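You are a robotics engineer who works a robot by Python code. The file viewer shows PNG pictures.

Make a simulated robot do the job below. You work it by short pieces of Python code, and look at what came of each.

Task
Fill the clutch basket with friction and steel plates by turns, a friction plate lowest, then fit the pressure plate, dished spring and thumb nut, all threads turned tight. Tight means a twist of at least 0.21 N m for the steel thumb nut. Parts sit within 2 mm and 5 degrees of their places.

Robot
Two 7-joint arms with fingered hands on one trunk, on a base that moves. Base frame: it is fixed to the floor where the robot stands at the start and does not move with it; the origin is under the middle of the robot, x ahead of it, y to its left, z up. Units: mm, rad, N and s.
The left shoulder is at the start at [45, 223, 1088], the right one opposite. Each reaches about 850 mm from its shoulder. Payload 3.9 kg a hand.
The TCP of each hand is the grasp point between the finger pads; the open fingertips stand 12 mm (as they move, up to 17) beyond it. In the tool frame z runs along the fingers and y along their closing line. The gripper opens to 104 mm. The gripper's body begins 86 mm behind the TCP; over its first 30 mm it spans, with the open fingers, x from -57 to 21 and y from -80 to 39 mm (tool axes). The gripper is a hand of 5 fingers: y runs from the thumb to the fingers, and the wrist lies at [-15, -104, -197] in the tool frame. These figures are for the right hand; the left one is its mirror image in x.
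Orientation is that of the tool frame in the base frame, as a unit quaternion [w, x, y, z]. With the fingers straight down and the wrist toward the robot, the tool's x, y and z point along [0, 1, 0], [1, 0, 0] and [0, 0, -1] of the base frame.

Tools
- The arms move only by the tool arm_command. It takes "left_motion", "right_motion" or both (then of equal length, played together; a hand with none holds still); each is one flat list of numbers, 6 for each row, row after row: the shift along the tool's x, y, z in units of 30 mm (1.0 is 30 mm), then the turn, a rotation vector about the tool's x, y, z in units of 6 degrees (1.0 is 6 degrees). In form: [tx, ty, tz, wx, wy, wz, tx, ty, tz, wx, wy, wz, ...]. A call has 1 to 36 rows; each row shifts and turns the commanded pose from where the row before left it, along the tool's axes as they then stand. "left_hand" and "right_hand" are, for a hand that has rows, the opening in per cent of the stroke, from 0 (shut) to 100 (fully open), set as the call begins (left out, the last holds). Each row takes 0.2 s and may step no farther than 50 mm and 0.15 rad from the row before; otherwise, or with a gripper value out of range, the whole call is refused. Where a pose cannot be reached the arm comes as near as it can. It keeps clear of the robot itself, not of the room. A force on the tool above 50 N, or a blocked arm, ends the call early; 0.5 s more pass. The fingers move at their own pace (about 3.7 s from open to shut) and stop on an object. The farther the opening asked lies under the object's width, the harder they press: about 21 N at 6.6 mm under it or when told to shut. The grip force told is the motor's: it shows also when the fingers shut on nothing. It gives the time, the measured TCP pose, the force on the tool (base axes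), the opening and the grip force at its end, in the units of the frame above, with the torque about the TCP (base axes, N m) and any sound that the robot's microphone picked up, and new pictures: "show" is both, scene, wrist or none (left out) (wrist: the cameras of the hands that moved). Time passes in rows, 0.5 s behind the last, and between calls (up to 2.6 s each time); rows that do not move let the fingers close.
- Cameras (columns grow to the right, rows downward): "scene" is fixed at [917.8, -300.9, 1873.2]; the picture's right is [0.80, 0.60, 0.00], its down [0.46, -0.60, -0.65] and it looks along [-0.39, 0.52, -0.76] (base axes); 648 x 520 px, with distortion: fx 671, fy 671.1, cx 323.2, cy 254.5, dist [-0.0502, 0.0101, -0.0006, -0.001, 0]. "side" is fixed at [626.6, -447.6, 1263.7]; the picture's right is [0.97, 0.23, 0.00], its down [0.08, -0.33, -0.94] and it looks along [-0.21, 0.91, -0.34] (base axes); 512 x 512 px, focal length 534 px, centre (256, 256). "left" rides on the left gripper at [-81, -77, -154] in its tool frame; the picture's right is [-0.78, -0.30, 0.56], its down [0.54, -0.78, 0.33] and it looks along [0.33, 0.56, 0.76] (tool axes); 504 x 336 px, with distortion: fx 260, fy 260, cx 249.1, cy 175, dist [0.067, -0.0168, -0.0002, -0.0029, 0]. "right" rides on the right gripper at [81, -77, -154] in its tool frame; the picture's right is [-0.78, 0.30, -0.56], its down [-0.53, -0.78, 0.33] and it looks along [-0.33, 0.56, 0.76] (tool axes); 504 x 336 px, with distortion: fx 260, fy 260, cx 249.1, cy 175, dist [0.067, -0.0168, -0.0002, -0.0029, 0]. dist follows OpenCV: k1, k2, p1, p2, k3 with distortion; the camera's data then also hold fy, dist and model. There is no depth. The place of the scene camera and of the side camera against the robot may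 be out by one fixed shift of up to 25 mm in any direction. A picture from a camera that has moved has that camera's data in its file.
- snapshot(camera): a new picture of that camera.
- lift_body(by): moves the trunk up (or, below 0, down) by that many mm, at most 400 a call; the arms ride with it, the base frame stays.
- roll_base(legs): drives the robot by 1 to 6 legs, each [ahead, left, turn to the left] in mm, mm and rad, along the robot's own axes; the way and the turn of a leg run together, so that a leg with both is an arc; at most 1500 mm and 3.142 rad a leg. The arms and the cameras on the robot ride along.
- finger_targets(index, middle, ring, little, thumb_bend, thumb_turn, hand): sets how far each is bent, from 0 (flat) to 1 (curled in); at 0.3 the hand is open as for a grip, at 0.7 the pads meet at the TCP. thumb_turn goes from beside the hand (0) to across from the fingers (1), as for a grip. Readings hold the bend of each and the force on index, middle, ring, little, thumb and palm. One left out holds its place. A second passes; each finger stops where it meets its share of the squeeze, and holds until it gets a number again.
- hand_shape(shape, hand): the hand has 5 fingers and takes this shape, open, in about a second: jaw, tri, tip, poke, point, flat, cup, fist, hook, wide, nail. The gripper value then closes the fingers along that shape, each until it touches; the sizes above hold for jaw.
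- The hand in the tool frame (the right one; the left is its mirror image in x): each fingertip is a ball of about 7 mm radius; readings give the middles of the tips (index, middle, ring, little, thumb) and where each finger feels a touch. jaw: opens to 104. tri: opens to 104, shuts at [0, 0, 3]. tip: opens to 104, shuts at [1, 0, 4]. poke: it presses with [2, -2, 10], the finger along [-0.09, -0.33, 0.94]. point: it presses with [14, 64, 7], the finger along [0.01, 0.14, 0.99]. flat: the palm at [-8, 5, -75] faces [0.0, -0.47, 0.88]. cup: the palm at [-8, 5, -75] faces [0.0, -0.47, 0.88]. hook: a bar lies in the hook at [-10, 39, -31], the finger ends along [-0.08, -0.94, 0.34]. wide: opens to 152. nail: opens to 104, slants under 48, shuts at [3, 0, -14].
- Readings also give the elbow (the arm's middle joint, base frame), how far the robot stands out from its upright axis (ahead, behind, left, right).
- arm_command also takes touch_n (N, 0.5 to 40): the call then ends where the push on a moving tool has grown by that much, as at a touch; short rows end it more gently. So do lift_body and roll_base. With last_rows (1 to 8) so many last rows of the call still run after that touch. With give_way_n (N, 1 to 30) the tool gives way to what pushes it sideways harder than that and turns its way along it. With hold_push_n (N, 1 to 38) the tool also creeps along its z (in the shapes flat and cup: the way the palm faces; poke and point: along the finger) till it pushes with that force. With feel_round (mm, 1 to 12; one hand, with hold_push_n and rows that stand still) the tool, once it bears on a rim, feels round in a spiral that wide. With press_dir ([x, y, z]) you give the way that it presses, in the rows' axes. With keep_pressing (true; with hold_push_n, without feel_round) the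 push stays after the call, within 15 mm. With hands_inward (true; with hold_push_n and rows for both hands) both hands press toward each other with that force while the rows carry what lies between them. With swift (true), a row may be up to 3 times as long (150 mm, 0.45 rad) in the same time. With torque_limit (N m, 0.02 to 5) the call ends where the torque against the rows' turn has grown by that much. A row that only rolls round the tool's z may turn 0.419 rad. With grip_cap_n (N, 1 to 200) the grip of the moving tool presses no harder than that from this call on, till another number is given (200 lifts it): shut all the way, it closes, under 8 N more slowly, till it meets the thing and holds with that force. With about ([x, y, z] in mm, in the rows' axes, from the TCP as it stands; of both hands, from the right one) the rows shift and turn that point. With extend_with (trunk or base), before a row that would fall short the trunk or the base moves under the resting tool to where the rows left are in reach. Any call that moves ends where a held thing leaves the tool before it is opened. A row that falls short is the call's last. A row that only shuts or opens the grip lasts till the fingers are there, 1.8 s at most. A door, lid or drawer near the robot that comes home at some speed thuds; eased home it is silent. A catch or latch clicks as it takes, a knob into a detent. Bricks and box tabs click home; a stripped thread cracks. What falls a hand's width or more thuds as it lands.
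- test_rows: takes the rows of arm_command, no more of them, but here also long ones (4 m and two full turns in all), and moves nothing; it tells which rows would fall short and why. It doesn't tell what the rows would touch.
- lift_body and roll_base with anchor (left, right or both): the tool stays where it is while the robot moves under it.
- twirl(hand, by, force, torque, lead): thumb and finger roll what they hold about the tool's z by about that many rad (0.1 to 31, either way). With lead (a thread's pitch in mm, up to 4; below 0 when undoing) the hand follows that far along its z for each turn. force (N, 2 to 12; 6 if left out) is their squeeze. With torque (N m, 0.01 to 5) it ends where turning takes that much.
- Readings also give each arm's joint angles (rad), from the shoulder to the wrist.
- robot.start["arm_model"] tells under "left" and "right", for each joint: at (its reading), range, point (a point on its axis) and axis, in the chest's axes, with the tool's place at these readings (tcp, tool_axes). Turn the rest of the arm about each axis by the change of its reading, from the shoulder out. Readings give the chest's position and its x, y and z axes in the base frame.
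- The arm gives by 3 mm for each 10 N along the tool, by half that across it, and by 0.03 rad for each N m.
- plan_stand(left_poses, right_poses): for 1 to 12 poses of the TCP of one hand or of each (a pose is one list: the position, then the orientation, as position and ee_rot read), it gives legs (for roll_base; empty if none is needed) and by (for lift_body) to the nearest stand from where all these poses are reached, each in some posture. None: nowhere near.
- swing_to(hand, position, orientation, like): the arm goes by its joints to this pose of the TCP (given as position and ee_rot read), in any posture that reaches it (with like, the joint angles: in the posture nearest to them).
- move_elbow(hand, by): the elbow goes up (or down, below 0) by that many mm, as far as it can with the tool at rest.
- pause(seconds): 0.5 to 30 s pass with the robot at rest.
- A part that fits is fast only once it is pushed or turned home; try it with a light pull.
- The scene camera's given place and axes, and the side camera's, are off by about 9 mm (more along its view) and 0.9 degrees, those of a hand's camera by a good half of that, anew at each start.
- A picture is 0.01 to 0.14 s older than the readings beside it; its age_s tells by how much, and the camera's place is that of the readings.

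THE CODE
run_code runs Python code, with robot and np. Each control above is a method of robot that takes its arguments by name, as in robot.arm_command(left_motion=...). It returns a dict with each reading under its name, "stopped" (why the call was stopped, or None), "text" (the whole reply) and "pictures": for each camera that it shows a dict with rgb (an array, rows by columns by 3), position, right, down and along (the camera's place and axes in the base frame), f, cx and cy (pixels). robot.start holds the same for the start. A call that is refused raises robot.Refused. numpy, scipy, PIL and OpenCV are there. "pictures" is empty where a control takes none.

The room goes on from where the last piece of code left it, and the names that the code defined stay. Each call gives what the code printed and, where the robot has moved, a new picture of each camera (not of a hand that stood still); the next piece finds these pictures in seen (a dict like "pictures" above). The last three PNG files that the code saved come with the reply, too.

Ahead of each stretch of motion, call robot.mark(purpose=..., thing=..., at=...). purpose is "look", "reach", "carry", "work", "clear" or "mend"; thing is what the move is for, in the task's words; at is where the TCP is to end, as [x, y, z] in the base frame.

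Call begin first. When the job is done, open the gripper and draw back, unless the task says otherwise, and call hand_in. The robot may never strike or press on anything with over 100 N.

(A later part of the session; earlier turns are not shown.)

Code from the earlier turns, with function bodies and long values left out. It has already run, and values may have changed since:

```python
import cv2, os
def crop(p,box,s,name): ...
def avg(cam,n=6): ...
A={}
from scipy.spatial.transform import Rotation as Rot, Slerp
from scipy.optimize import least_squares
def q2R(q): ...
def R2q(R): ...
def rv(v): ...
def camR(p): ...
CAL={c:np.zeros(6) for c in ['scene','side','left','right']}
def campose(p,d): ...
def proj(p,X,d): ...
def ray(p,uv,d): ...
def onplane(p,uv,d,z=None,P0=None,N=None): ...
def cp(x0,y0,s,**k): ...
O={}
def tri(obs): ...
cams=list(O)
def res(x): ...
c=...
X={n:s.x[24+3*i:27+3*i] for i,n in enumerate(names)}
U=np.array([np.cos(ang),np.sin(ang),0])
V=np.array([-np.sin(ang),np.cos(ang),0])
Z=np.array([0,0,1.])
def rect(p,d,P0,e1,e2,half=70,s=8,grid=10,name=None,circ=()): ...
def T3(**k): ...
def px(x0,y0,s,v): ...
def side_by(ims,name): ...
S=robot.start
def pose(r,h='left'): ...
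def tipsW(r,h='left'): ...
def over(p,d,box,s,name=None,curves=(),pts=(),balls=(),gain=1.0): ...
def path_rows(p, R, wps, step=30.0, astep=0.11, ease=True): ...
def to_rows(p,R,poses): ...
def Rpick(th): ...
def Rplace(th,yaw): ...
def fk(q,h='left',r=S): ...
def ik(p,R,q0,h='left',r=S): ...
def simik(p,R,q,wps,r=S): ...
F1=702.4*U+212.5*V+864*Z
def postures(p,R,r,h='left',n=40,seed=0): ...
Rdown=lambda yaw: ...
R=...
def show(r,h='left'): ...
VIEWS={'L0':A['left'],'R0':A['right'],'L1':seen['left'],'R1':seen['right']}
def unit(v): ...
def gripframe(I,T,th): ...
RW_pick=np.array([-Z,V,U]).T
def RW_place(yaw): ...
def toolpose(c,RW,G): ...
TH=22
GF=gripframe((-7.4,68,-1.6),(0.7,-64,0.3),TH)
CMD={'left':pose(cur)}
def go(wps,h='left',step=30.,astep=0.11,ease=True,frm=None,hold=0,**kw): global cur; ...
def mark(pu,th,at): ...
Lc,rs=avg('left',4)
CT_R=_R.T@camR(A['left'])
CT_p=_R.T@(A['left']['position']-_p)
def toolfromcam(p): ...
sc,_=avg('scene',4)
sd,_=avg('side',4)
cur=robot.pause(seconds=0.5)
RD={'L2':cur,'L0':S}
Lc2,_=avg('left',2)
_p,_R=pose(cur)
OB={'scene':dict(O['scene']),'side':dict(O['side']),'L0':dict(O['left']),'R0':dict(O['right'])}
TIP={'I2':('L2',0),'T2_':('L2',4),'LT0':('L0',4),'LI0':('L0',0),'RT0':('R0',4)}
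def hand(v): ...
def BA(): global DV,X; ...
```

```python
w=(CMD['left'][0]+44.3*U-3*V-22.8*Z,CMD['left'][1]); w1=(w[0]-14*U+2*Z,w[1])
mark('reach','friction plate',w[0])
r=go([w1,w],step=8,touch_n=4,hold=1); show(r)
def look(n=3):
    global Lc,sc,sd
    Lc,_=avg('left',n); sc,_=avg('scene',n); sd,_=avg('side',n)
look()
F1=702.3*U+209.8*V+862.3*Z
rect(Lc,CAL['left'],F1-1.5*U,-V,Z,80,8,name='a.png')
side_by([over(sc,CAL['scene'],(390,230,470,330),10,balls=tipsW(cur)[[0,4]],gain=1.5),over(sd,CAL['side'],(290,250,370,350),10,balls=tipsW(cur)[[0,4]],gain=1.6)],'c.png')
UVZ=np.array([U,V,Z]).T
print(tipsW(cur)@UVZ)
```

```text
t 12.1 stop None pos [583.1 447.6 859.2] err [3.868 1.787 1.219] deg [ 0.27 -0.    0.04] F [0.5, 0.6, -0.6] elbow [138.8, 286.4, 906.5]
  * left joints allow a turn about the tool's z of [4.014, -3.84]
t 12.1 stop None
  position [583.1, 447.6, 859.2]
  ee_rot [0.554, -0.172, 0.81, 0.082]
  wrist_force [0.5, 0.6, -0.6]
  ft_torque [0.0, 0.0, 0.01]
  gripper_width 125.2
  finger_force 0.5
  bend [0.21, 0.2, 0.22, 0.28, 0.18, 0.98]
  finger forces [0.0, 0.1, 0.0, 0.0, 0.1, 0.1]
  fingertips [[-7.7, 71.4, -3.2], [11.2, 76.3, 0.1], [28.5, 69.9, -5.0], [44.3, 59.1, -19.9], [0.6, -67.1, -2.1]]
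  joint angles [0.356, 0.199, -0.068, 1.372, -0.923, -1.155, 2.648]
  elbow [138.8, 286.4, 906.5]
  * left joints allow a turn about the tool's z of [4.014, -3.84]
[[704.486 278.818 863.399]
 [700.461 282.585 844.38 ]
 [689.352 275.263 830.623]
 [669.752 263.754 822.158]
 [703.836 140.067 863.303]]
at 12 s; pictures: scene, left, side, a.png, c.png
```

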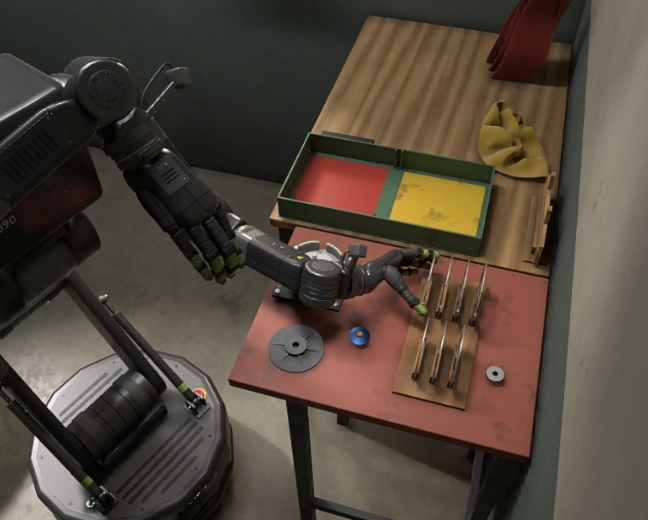

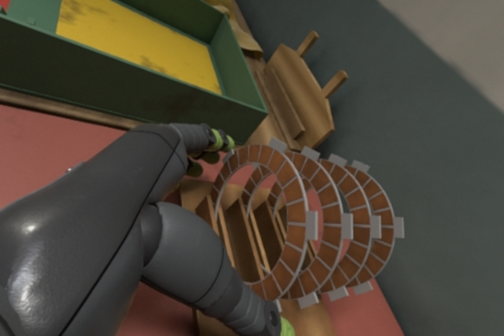

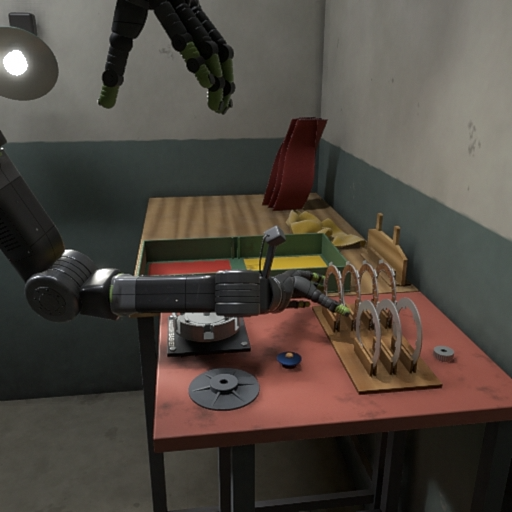

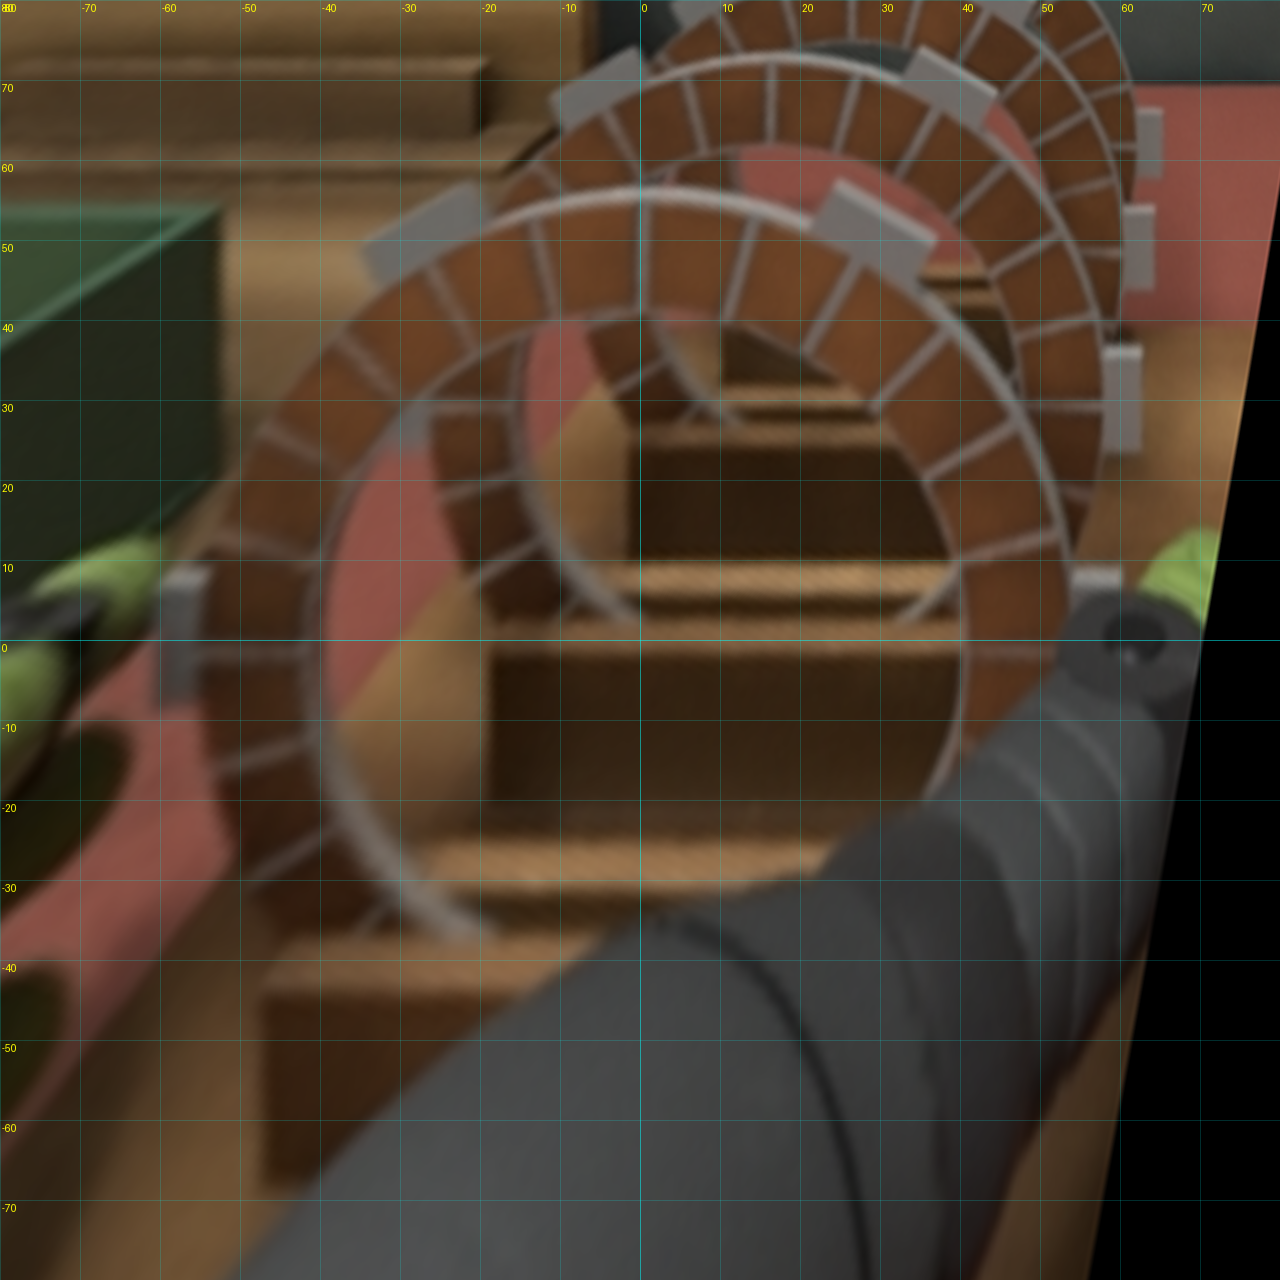

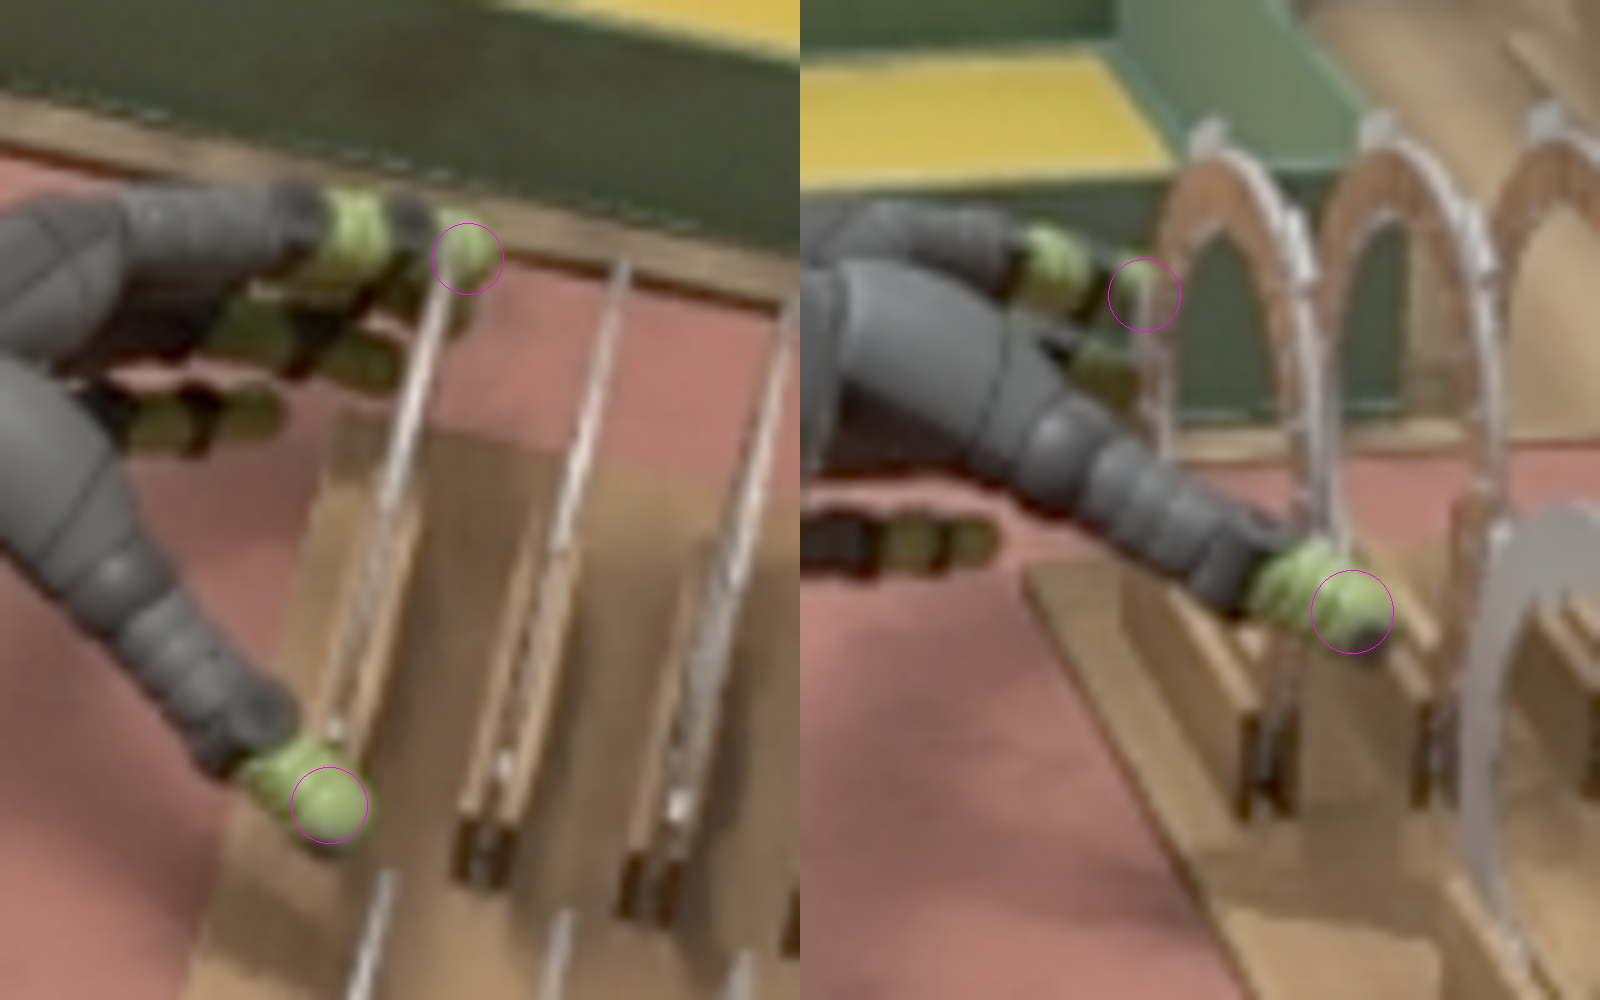

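```python
w=(CMD['left'][0]-1.5*Z-0.7*U,CMD['left'][1])
mark('reach','friction plate',w[0])
r=go([w],grip_cap_n=9)
cur=r=robot.finger_targets(index=0.4,thumb_bend=0.4,hand='left'); show(r)
look()
rect(Lc,CAL['left'],F1-1.5*U,-V,Z,80,8,name='a.png')
side_by([over(sc,CAL['scene'],(390,230,470,330),10,balls=tipsW(cur)[[0,4]],gain=1.5),over(sd,CAL['side'],(290,250,370,350),10,balls=tipsW(cur)[[0,4]],gain=1.6)],'c.png')
print(tipsW(cur)@UVZ)
```

```text
t 12.8 stop None pos [581.  448.6 855.9] err [ 2.42   3.039 -0.581] deg [0.3  0.01 0.2 ] F [-0.2, 0.2, -0.5] elbow [140.3, 285.5, 905.4]
  * left joints allow a turn about the tool's z of [4.014, -3.84]
t 13.8 stop None
  position [579.9, 446.5, 857.6]
  ee_rot [0.555, -0.173, 0.81, 0.082]
  wrist_force [-2.2, -0.2, -0.3]
  ft_torque [-0.03, 0.0, 0.03]
  gripper_width 119.3
  finger_force 3.9
  bend [0.22, 0.2, 0.22, 0.28, 0.18, 0.97]
  finger forces [4.2, 0.1, 0.0, 0.0, 3.9, 0.1]
  fingertips [[-7.3, 68.7, -1.9], [11.2, 76.3, 0.1], [28.5, 69.9, -5.0], [44.3, 59.1, -19.9], [1.1, -64.6, -1.3]]
  joint angles [0.353, 0.197, -0.068, 1.374, -0.927, -1.155, 2.651]
  elbow [141.0, 283.0, 906.1]
  * left_mean force [-1.14, -0.29, 0.2]
  * left_touch [[-7.9, 62.1, -4.7], None, None, None, [-1.0, -57.2, -3.7]]
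  * right_mean force [-0.19, 0.12, 0.08]
[[702.085 276.218 861.007]
 [696.991 282.686 842.671]
 [685.912 275.33  828.908]
 [666.34  263.78  820.432]
 [701.075 142.656 860.884]]
at 14 s; pictures: scene, left, side, a.png, c.png
```

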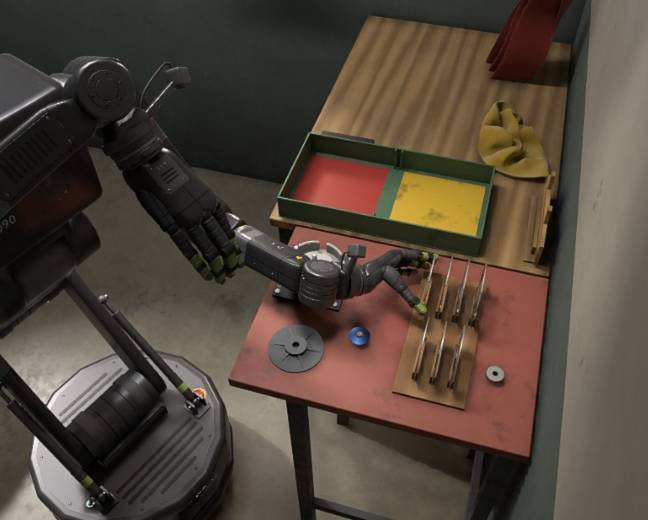

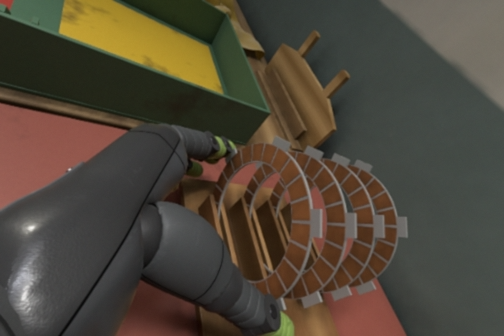

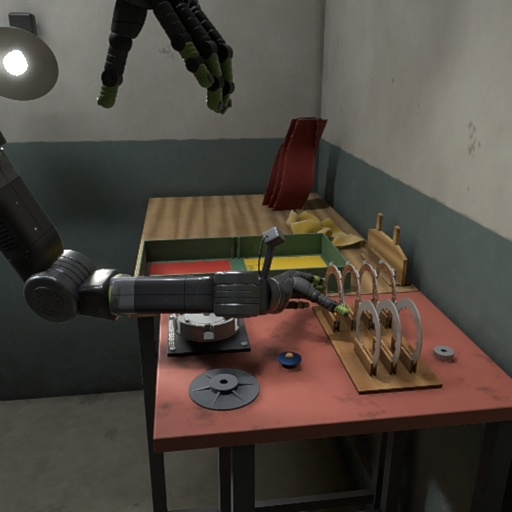

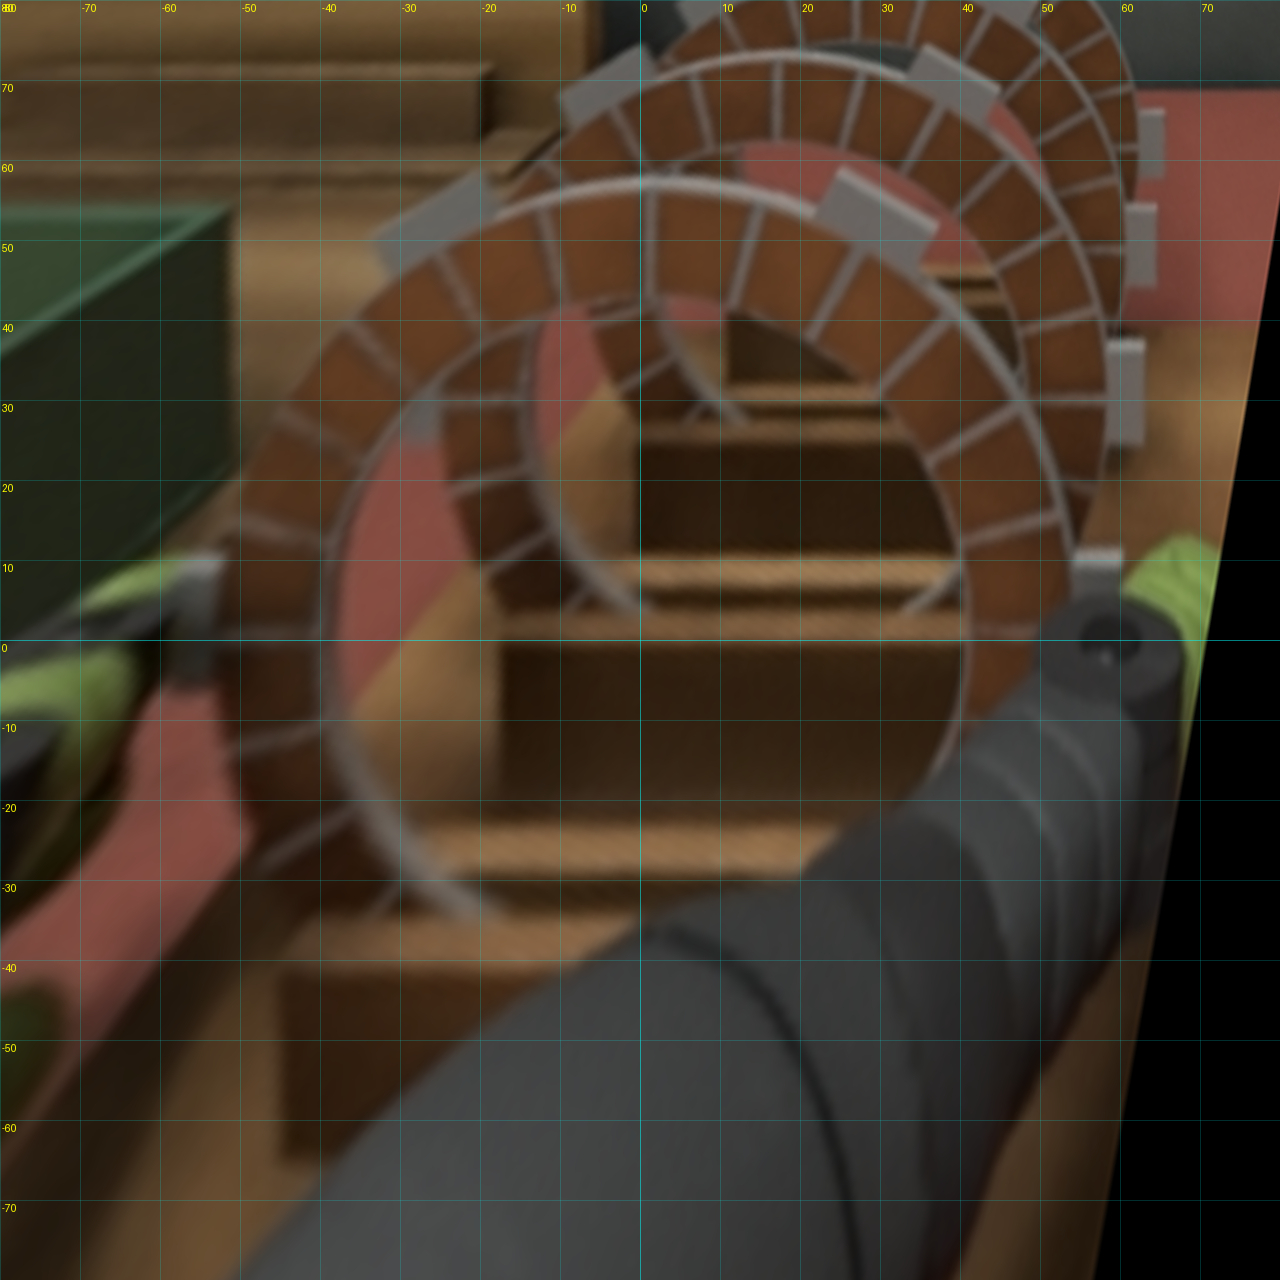

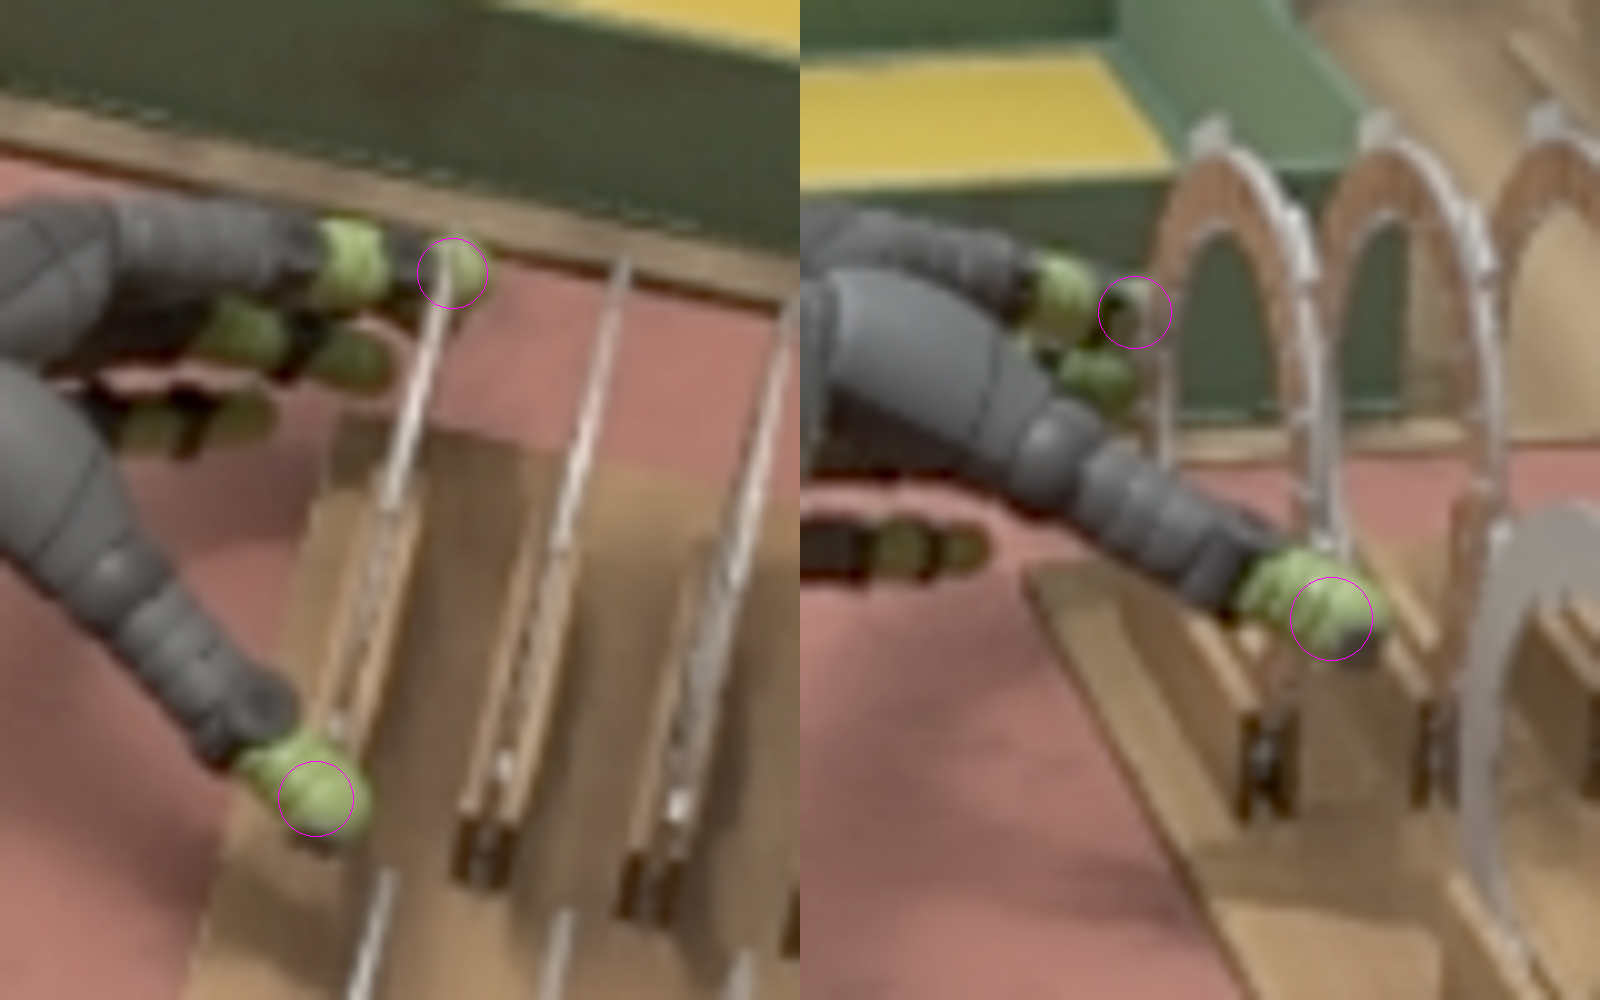

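```python
PK={'F1':(CMD['left'][0].copy(),CMD['left'][1].copy())}
w=(CMD['left'][0]+42*Z-1.0*U,CMD['left'][1])
mark('carry','friction plate',w[0])
r=go([(CMD['left'][0]+4*Z-0.8*U,w[1]),w],step=10); show(r)
look()
rect(Lc,CAL['left'],F1-2.5*U+42*Z,-V,Z,80,8,name='a.png')
side_by([over(sc,CAL['scene'],(390,220,470,320),10,balls=tipsW(cur)[[0,4]],gain=1.5),over(sd,CAL['side'],(290,230,370,330),10,balls=tipsW(cur)[[0,4]],gain=1.6)],'c.png')
```

```text
t 15.2 stop stopped in row 5 (left hand): the held thing left the tool; the commanded pose is now the measured one pos [580.  445.6 891.2] err [ 2.353  0.4   -7.281] deg [ 0.24 -0.17  0.15] F [0.4, 0.1, -0.1] elbow [141.6, 285.0, 906.4]
  * left joints allow a turn about the tool's z of [3.84, -3.84]
  * stopped in row 5 (left hand) the held thing left the tool; the commanded pose is now the measured one
t 15.2 stop stopped in row 5 (left hand): the held thing left the tool; the commanded pose is now the measured one
  position [580.0, 445.6, 891.2]
  ee_rot [0.555, -0.173, 0.809, 0.082]
  wrist_force [0.4, 0.1, -0.1]
  ft_torque [0.03, 0.0, -0.04]
  gripper_width 108.0
  finger_force 0.0
  bend [0.27, 0.2, 0.22, 0.28, 0.34, 0.98]
  finger forces [0.0, 0.0, 0.1, 0.0, 0.0, 0.1]
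  fingertips [[-7.1, 63.4, 0.6], [11.2, 76.3, 0.1], [28.5, 69.9, -5.0], [44.3, 59.1, -19.9], [1.2, -59.9, 1.5]]
  joint angles [0.363, 0.195, -0.051, 1.471, -0.89, -1.206, 2.545]
  elbow [141.6, 285.0, 906.4]
  * left joints allow a turn about the tool's z of [3.84, -3.84]
  * stopped in row 5 (left hand) the held thing left the tool; the commanded pose is now the measured one
at 15 s; pictures: scene, left, side, a.png, c.png
```

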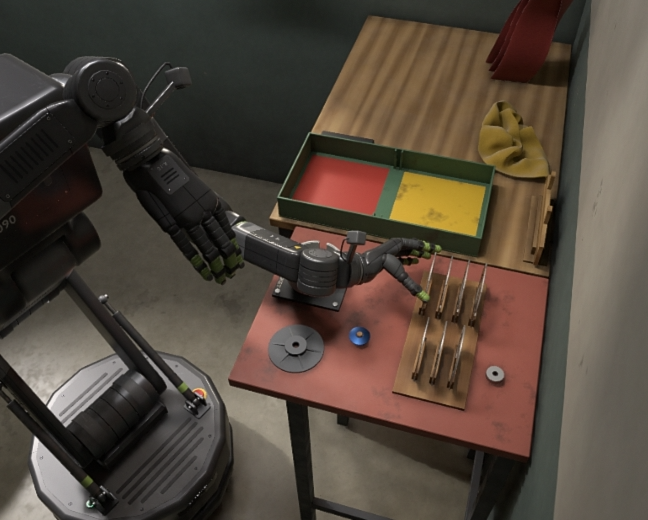

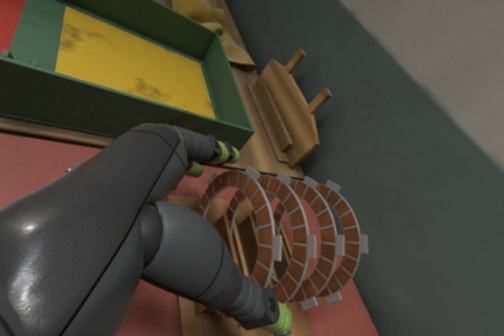

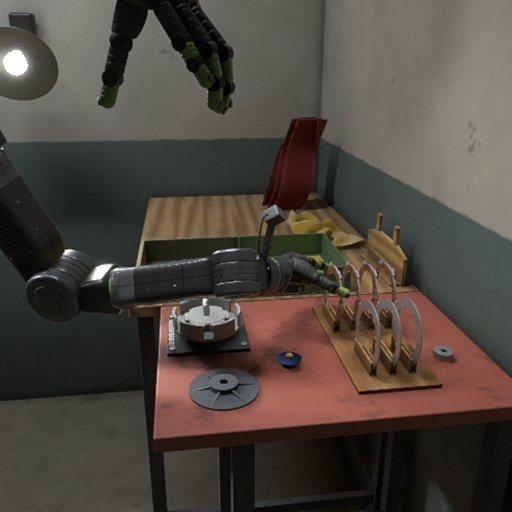

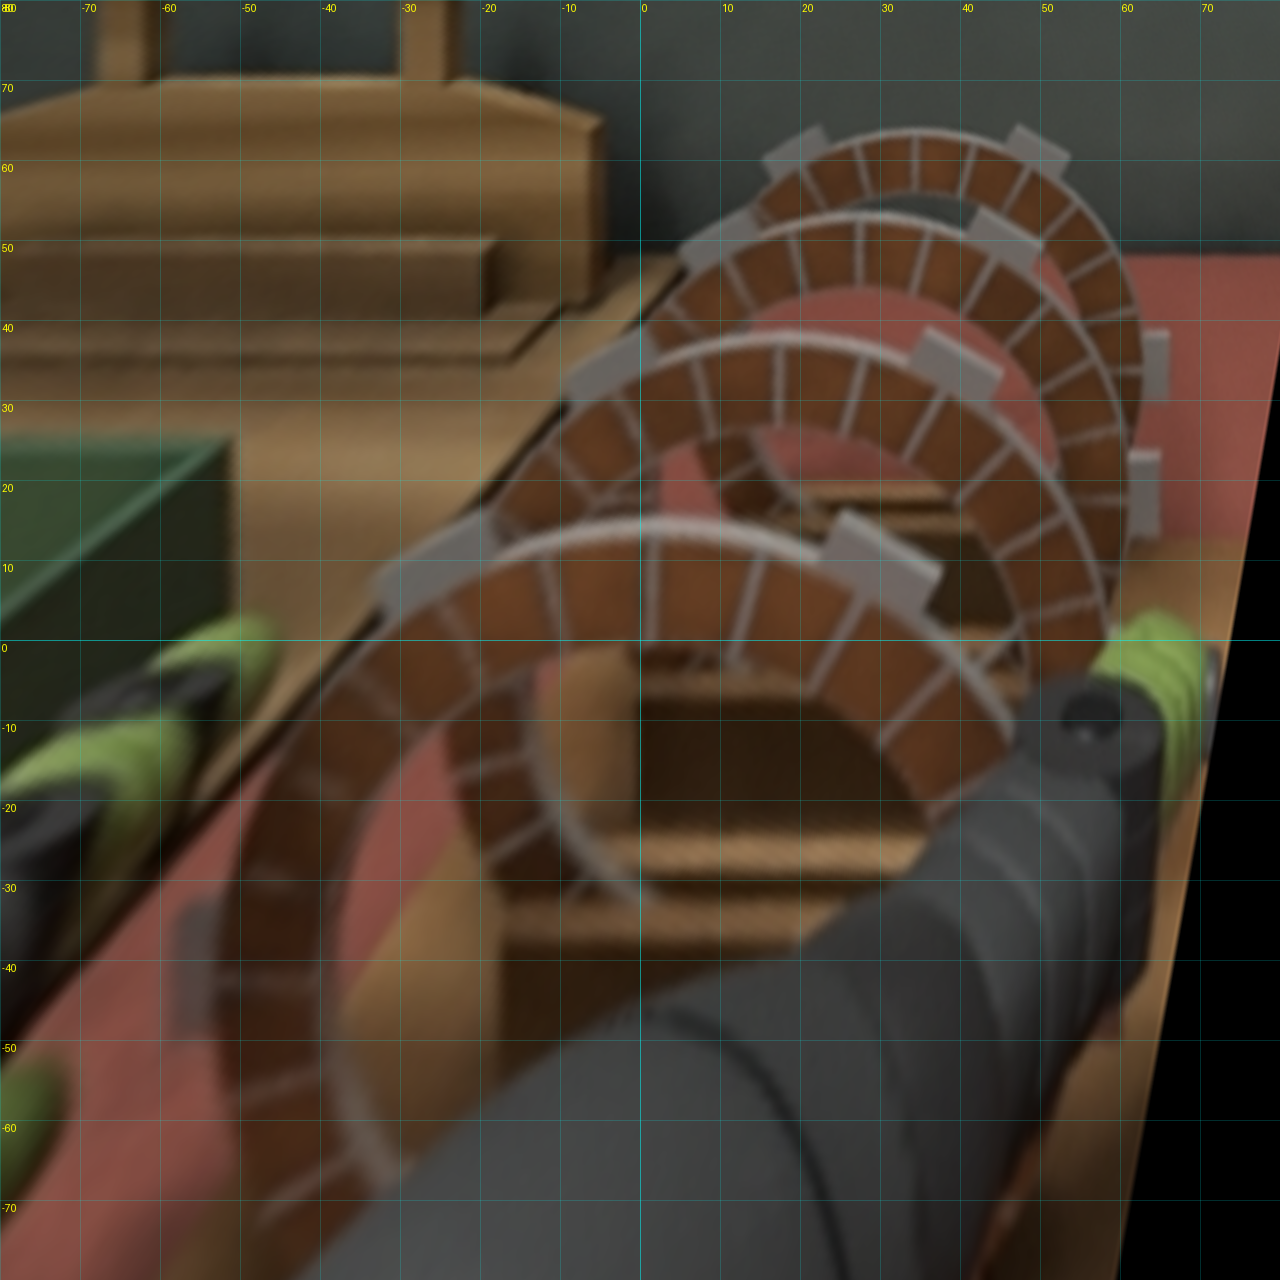

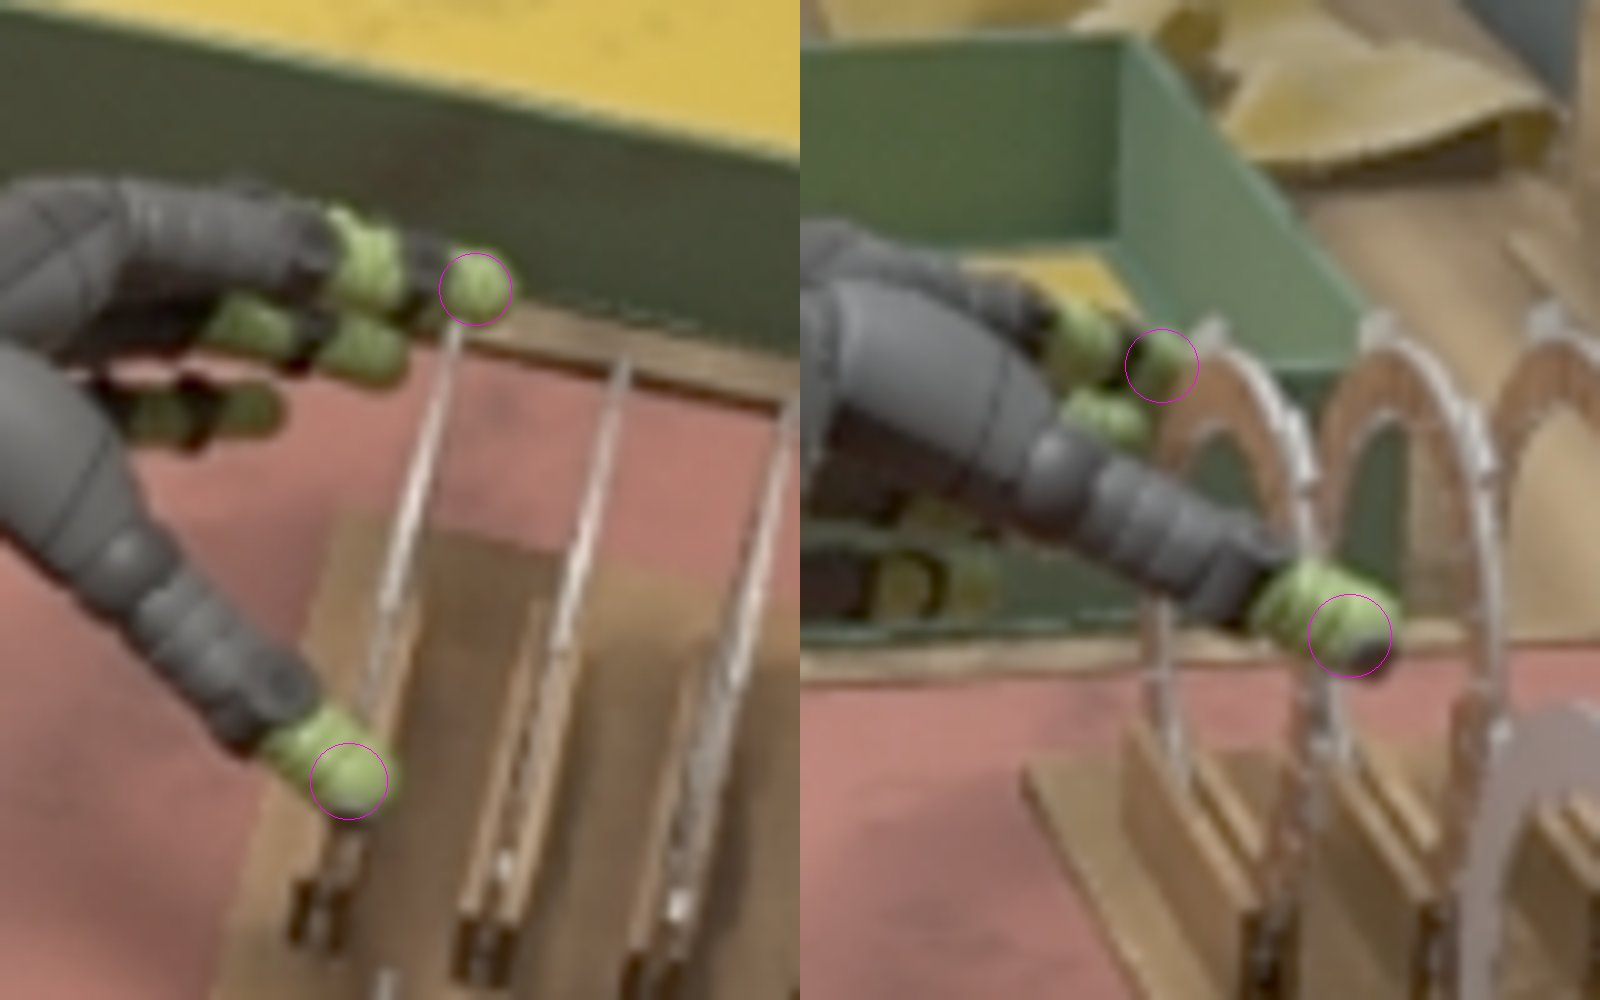

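```python
from scipy.ndimage import map_coordinates, gaussian_filter
from matplotlib.path import Path as MPath
def intool(p):
    q=dict(p); q.update(position=np.array([-81.3,-77,-154.2]),right=np.array([-.776,-.295,.557]),down=np.array([.534,-.778,.332]),along=np.array([.335,.555,.761])); return q
HANDPOLY=np.array([(-5,200),(128,121),(160,119),(215,125),(240,142),(238,160),(205,182),(190,198),(218,222),(250,278),(283,297),(300,322),(300,340),(-5,340)],np.float32)
def notHand(uv): return np.array([cv2.pointPolygonTest(HANDPOLY,(float(a),float(b)),False)<0 for a,b in uv])
def pol(r,a,z=0):
    a=np.radians(np.atleast_1d(a).astype(float)); r=r+0*a; return np.stack([r*np.cos(a),r*np.sin(a),z+0*a],1)
def sample(img,uv): return np.stack([map_coordinates(img[...,k],[uv[...,1],uv[...,0]],order=3,mode='nearest') for k in range(3)],-1)
def search(p,d,Pw,Tw,typ,rng,vis=None,minc=4):
    uv=proj(p,Pw,d); t=proj(p,Pw+0.3*Tw,d)-uv; t/=np.linalg.norm(t,axis=1)[:,None]; n=np.c_[-t[:,1],t[:,0]]
    H,W=p['rgb'].shape[:2]; ok=(uv[:,0]>4)&(uv[:,0]<W-5)&(uv[:,1]>4)&(uv[:,1]<H-5)
    if vis: ok&=vis(uv)
    s=np.arange(-rng-2,rng+2.01,0.1); I=sample(p.get('f64',p['rgb'].astype(float)),uv[:,None]+s[None,:,None]*n[:,None])
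    g=np.linalg.norm(I[:,25:-15]-I[:,15:-25],axis=2); b=I[...,2]; rd=b[:,20:-20]-np.maximum(b[:,40:],b[:,:-40])*0-0.5*(b[:,40:]+b[:,:-40])
    sc_=np.where((typ==1)[:,None],rd,g); ss=s[20:-20]
    pk=np.zeros_like(sc_,bool); pk[:,1:-1]=(sc_[:,1:-1]>=sc_[:,:-2])&(sc_[:,1:-1]>sc_[:,2:])
    w=np.where(pk,sc_*np.exp(-0.5*(ss/(rng*.8))**2),-1); j=w.argmax(1); c=sc_[np.arange(len(j)),j]
    ok&=(w.max(1)>0)&(c>minc)
    return uv+ss[j][:,None]*n,n,ok,c
# plate frame: y along the grip line, z away from the hand; features at 90+60k degrees
def mF(cam):
    P=[];T=[];ty=[]
    a=np.arange(0,360,15.)
    for r_ in (43,45,47,49,51): P.append(pol(r_,a,-1.5));T.append(pol(1,a));ty+=[1]*len(a)
    a=np.r_[a+5,a+10]
    for r_ in (FR_IN,FR_OUT): P.append(pol(r_,a,-1.5));T.append(pol(1,a+90));ty+=[0]*len(a)
    return np.concatenate(P),np.concatenate(T),np.array(ty)
FR_IN,FR_OUT=41.0,52.8
def fitpose(views,model,c,R,rngs=(3,2,1.3,1.3),prior=None,verbose=True):
    for rng in rngs:
        D=[]
        for p,d,vis in views:
            P,T,ty=model((campose(p,d)[1]-c)@R); m,n,ok,cc=search(p,d,c+P@R.T,T@R.T,ty,rng,vis); D.append((p,d,P[ok],m[ok],n[ok],np.where(ty[ok]==1,1.5,1.)))
        def f(x):
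            Rn=rv(x[3:])@R; r=[(((proj(p,c+x[:3]+P@Rn.T,d)-m)*n).sum(1))*w/0.3 for p,d,P,m,n,w in D]
            if prior: r.append(prior(c+x[:3],Rn))
            return np.concatenate(r)
        s=least_squares(f,np.zeros(6),loss='cauchy',f_scale=max(1.2,rng*.8),x_scale=[1,1,1,.02,.02,.02]); c=c+s.x[:3]; R=rv(s.x[3:])@R
    if verbose: print('  n',[len(q[2]) for q in D],'med res px',round(np.median(np.abs(s.fun))*.3,2))
    fitpose.D=D
    return c,R
def ringcurves(c,R,kind):
    a=np.arange(0,361,4.); out=[]
    h=1.5 if kind=='F' else 1.0
    for r_ in ((40,54) if kind=='F' else (39.3,53.8)): out.append(c+pol(r_,a,-h)@R.T)
    for k in range(6):
        e=pol(1,90+60*k)[0];t=pol(1,180+60*k)[0]
        r0,r1,w_=(53.6,59.4,7) if kind=='F' else (39.1,35.5,4)
        out.append(c+(np.array([r0*e-w_*t,r1*e-w_*t,r1*e+w_*t,r0*e+w_*t])-h*Z)@R.T)
    return out
def rel(c,R,G): print('  centre',c,'vs grip',(c-G[0])@G[1],'rot deg',np.degrees(Rot.from_matrix(G[1].T@R).as_rotvec()))
Lt=intool(Lc); p_,R_=pose(cur)
c,R=fitpose([(Lt,CAL['left'],notHand)],mF,(F1-p_)@R_,R_.T@RW_pick); rel(c,R,GF); print((p_+R_@c)@UVZ)
over(Lt,CAL['left'],(170,120,330,336),6,'a.png',curves=ringcurves(c,R,'F'),gain=1.4)
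```

```text
Traceback (most recent call last):
  File "code20", line 3, in <module>
    from matplotlib.path import Path as MPath
ModuleNotFoundError: No module named 'matplotlib'
at 15 s; pictures: none, as the robot has not moved
```

```python
from scipy.ndimage import map_coordinates, gaussian_filter
def intool(p):
    q=dict(p); q.update(position=np.array([-81.3,-77,-154.2]),right=np.array([-.776,-.295,.557]),down=np.array([.534,-.778,.332]),along=np.array([.335,.555,.761])); return q
HANDPOLY=np.array([(-5,200),(128,121),(160,119),(215,125),(240,142),(238,160),(205,182),(190,198),(218,222),(250,278),(283,297),(300,322),(300,340),(-5,340)],np.float32)
def notHand(uv): return np.array([cv2.pointPolygonTest(HANDPOLY,(float(a),float(b)),False)<0 for a,b in uv])
def pol(r,a,z=0):
    a=np.radians(np.atleast_1d(a).astype(float)); r=r+0*a; return np.stack([r*np.cos(a),r*np.sin(a),z+0*a],1)
def sample(img,uv): return np.stack([map_coordinates(img[...,k],[uv[...,1],uv[...,0]],order=3,mode='nearest') for k in range(3)],-1)
def search(p,d,Pw,Tw,typ,rng,vis=None,minc=4):
    uv=proj(p,Pw,d); t=proj(p,Pw+0.3*Tw,d)-uv; t/=np.linalg.norm(t,axis=1)[:,None]; n=np.c_[-t[:,1],t[:,0]]
    H,W=p['rgb'].shape[:2]; ok=(uv[:,0]>4)&(uv[:,0]<W-5)&(uv[:,1]>4)&(uv[:,1]<H-5)
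    if vis: ok&=vis(uv)
    s=np.arange(-rng-2,rng+2.01,0.1); I=sample(p.get('f64',p['rgb'].astype(float)),uv[:,None]+s[None,:,None]*n[:,None])
    g=np.linalg.norm(I[:,25:-15]-I[:,15:-25],axis=2); b=I[...,2]; rd=b[:,20:-20]-0.5*(b[:,40:]+b[:,:-40])
    sc_=np.where((typ==1)[:,None],rd,g); ss=s[20:-20]
    pk=np.zeros_like(sc_,bool); pk[:,1:-1]=(sc_[:,1:-1]>=sc_[:,:-2])&(sc_[:,1:-1]>sc_[:,2:])
    w=np.where(pk,sc_*np.exp(-0.5*(ss/(rng*.8))**2),-1); j=w.argmax(1); c=sc_[np.arange(len(j)),j]
    ok&=(w.max(1)>0)&(c>minc)
    return uv+ss[j][:,None]*n,n,ok,c
def mF(cam):
    P=[];T=[];ty=[]
    a=np.arange(0,360,15.)
    for r_ in (43,45,47,49,51): P.append(pol(r_,a,-1.5));T.append(pol(1,a));ty+=[1]*len(a)
    a=np.r_[a+5,a+10]
    for r_ in (FR_IN,FR_OUT): P.append(pol(r_,a,-1.5));T.append(pol(1,a+90));ty+=[0]*len(a)
    return np.concatenate(P),np.concatenate(T),np.array(ty)
FR_IN,FR_OUT=41.0,52.8
def fitpose(views,model,c,R,rngs=(3,2,1.3,1.3),prior=None,verbose=True):
    for rng in rngs:
        D=[]
        for p,d,vis in views:
            P,T,ty=model((campose(p,d)[1]-c)@R); m,n,ok,cc=search(p,d,c+P@R.T,T@R.T,ty,rng,vis); D.append((p,d,P[ok],m[ok],n[ok],np.where(ty[ok]==1,1.5,1.)))
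        def f(x):
            Rn=rv(x[3:])@R; r=[(((proj(p,c+x[:3]+P@Rn.T,d)-m)*n).sum(1))*w/0.3 for p,d,P,m,n,w in D]
            if prior: r.append(prior(c+x[:3],Rn))
            return np.concatenate(r)
        s=least_squares(f,np.zeros(6),loss='cauchy',f_scale=max(1.2,rng*.8),x_scale=[1,1,1,.02,.02,.02]); c=c+s.x[:3]; R=rv(s.x[3:])@R
    if verbose: print('  n',[len(q[2]) for q in D],'med res px',round(np.median(np.abs(s.fun))*.3,2))
    fitpose.D=D
    return c,R
def ringcurves(c,R,kind):
    a=np.arange(0,361,4.); out=[]
    h=1.5 if kind=='F' else 1.0
    for r_ in ((40,54) if kind=='F' else (39.3,53.8)): out.append(c+pol(r_,a,-h)@R.T)
    for k in range(6):
        e=pol(1,90+60*k)[0];t=pol(1,180+60*k)[0]
        r0,r1,w_=(53.6,59.4,7) if kind=='F' else (39.1,35.5,4)
        out.append(c+(np.array([r0*e-w_*t,r1*e-w_*t,r1*e+w_*t,r0*e+w_*t])-h*Z)@R.T)
    return out
def rel(c,R,G): print('  centre',c,'vs grip',(c-G[0])@G[1],'rot deg',np.degrees(Rot.from_matrix(G[1].T@R).as_rotvec()))
Lt=intool(Lc); p_,R_=pose(cur)
c,R=fitpose([(Lt,CAL['left'],notHand)],mF,(F1-p_)@R_,R_.T@RW_pick); rel(c,R,GF); print((p_+R_@c)@UVZ)
over(Lt,CAL['left'],(170,120,330,336),6,'a.png',curves=ringcurves(c,R,'F'),gain=1.4)
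cF,RF=c,R
c2,R2=fitpose([(VIEWS['L2'],CAL['left']+DV['L2'],notHand)],mF,F1,RW_pick); print(c2@UVZ,np.degrees(Rot.from_matrix(RW_pick.T@R2).as_rotvec()))
p,d,P_,m,n,w=fitpose.D[0]
Q=(onplane(p,m,d,P0=c2-1.5*R2[:,2],N=R2[:,2])-c2)@R2; rr=np.hypot(Q[:,0],Q[:,1]); r0=np.hypot(P_[:,0],P_[:,1])
for v in (FR_IN,FR_OUT): print(v,np.percentile(rr[abs(r0-v)<.01],[10,50,90]))
```

```text
n [104] med res px 0.15
  centre [24.998  2.867  7.078] vs grip [29.176 -1.482 -3.444] rot deg [ 0.117  2.091 -0.558]
[699.002 207.608 865.235]
  n [156] med res px 0.14
[699.378 208.519 864.658] [-0.045  1.995 -0.183]
41.0 [40.054 40.75  41.065]
52.8 [52.783 52.879 53.095]
at 15 s; pictures: a.png
```

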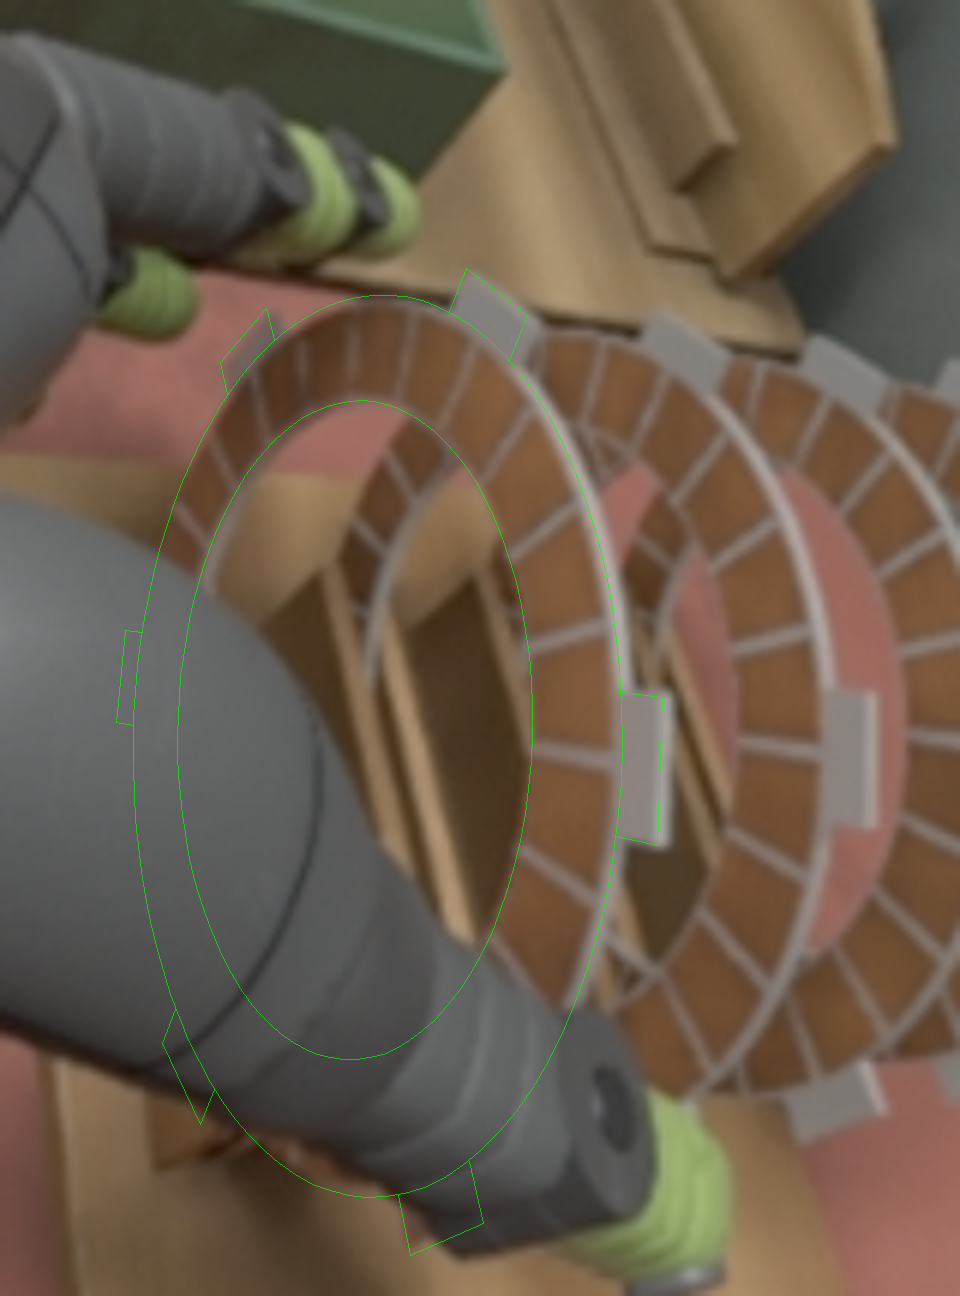

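```python
FR_IN,FR_OUT=41.3,53.6
c,R=fitpose([(Lt,CAL['left'],notHand)],mF,cF,RF)
GF=gripframe((-7.9,62.1,-4.7),(-1.0,-57.2,-3.7),TH); GF=(GF[0]-0.5*GF[1][:,1],GF[1]); rel(c,R,GF)
dW=R_@(c-GF[0]); print(dW@UVZ)
w=(CMD['left'][0]+dW,CMD['left'][1])
mark('mend','friction plate',w[0])
cur=r=robot.finger_targets(index=0.18,thumb_bend=0.15,hand='left'); print(r['left_fingertips'],r['left_gripper_width'])
if r['left_gripper_width']>124:
    r=go([w],step=10,touch_n=4,grip_cap_n=20,hold=1)
    look(2); Lt=intool(Lc); c,R=fitpose([(Lt,CAL['left'],notHand)],mF,GF[0],R); rel(c,R,GF); print(r['left_fingertips'])
```

```text
n [106] med res px 0.13
  centre [26.472  4.     9.269] vs grip [33.75  -0.35   0.909] rot deg [-0.117  2.156 -0.206]
[  1.054  -0.442 -33.744]
[[-7.1, 63.4, 0.6], [11.2, 76.3, 0.1], [28.5, 69.9, -5.0], [44.3, 59.1, -19.9], [1.9, -70.7, -2.7]] 118.5
at 17 s; pictures: scene, left, side
```

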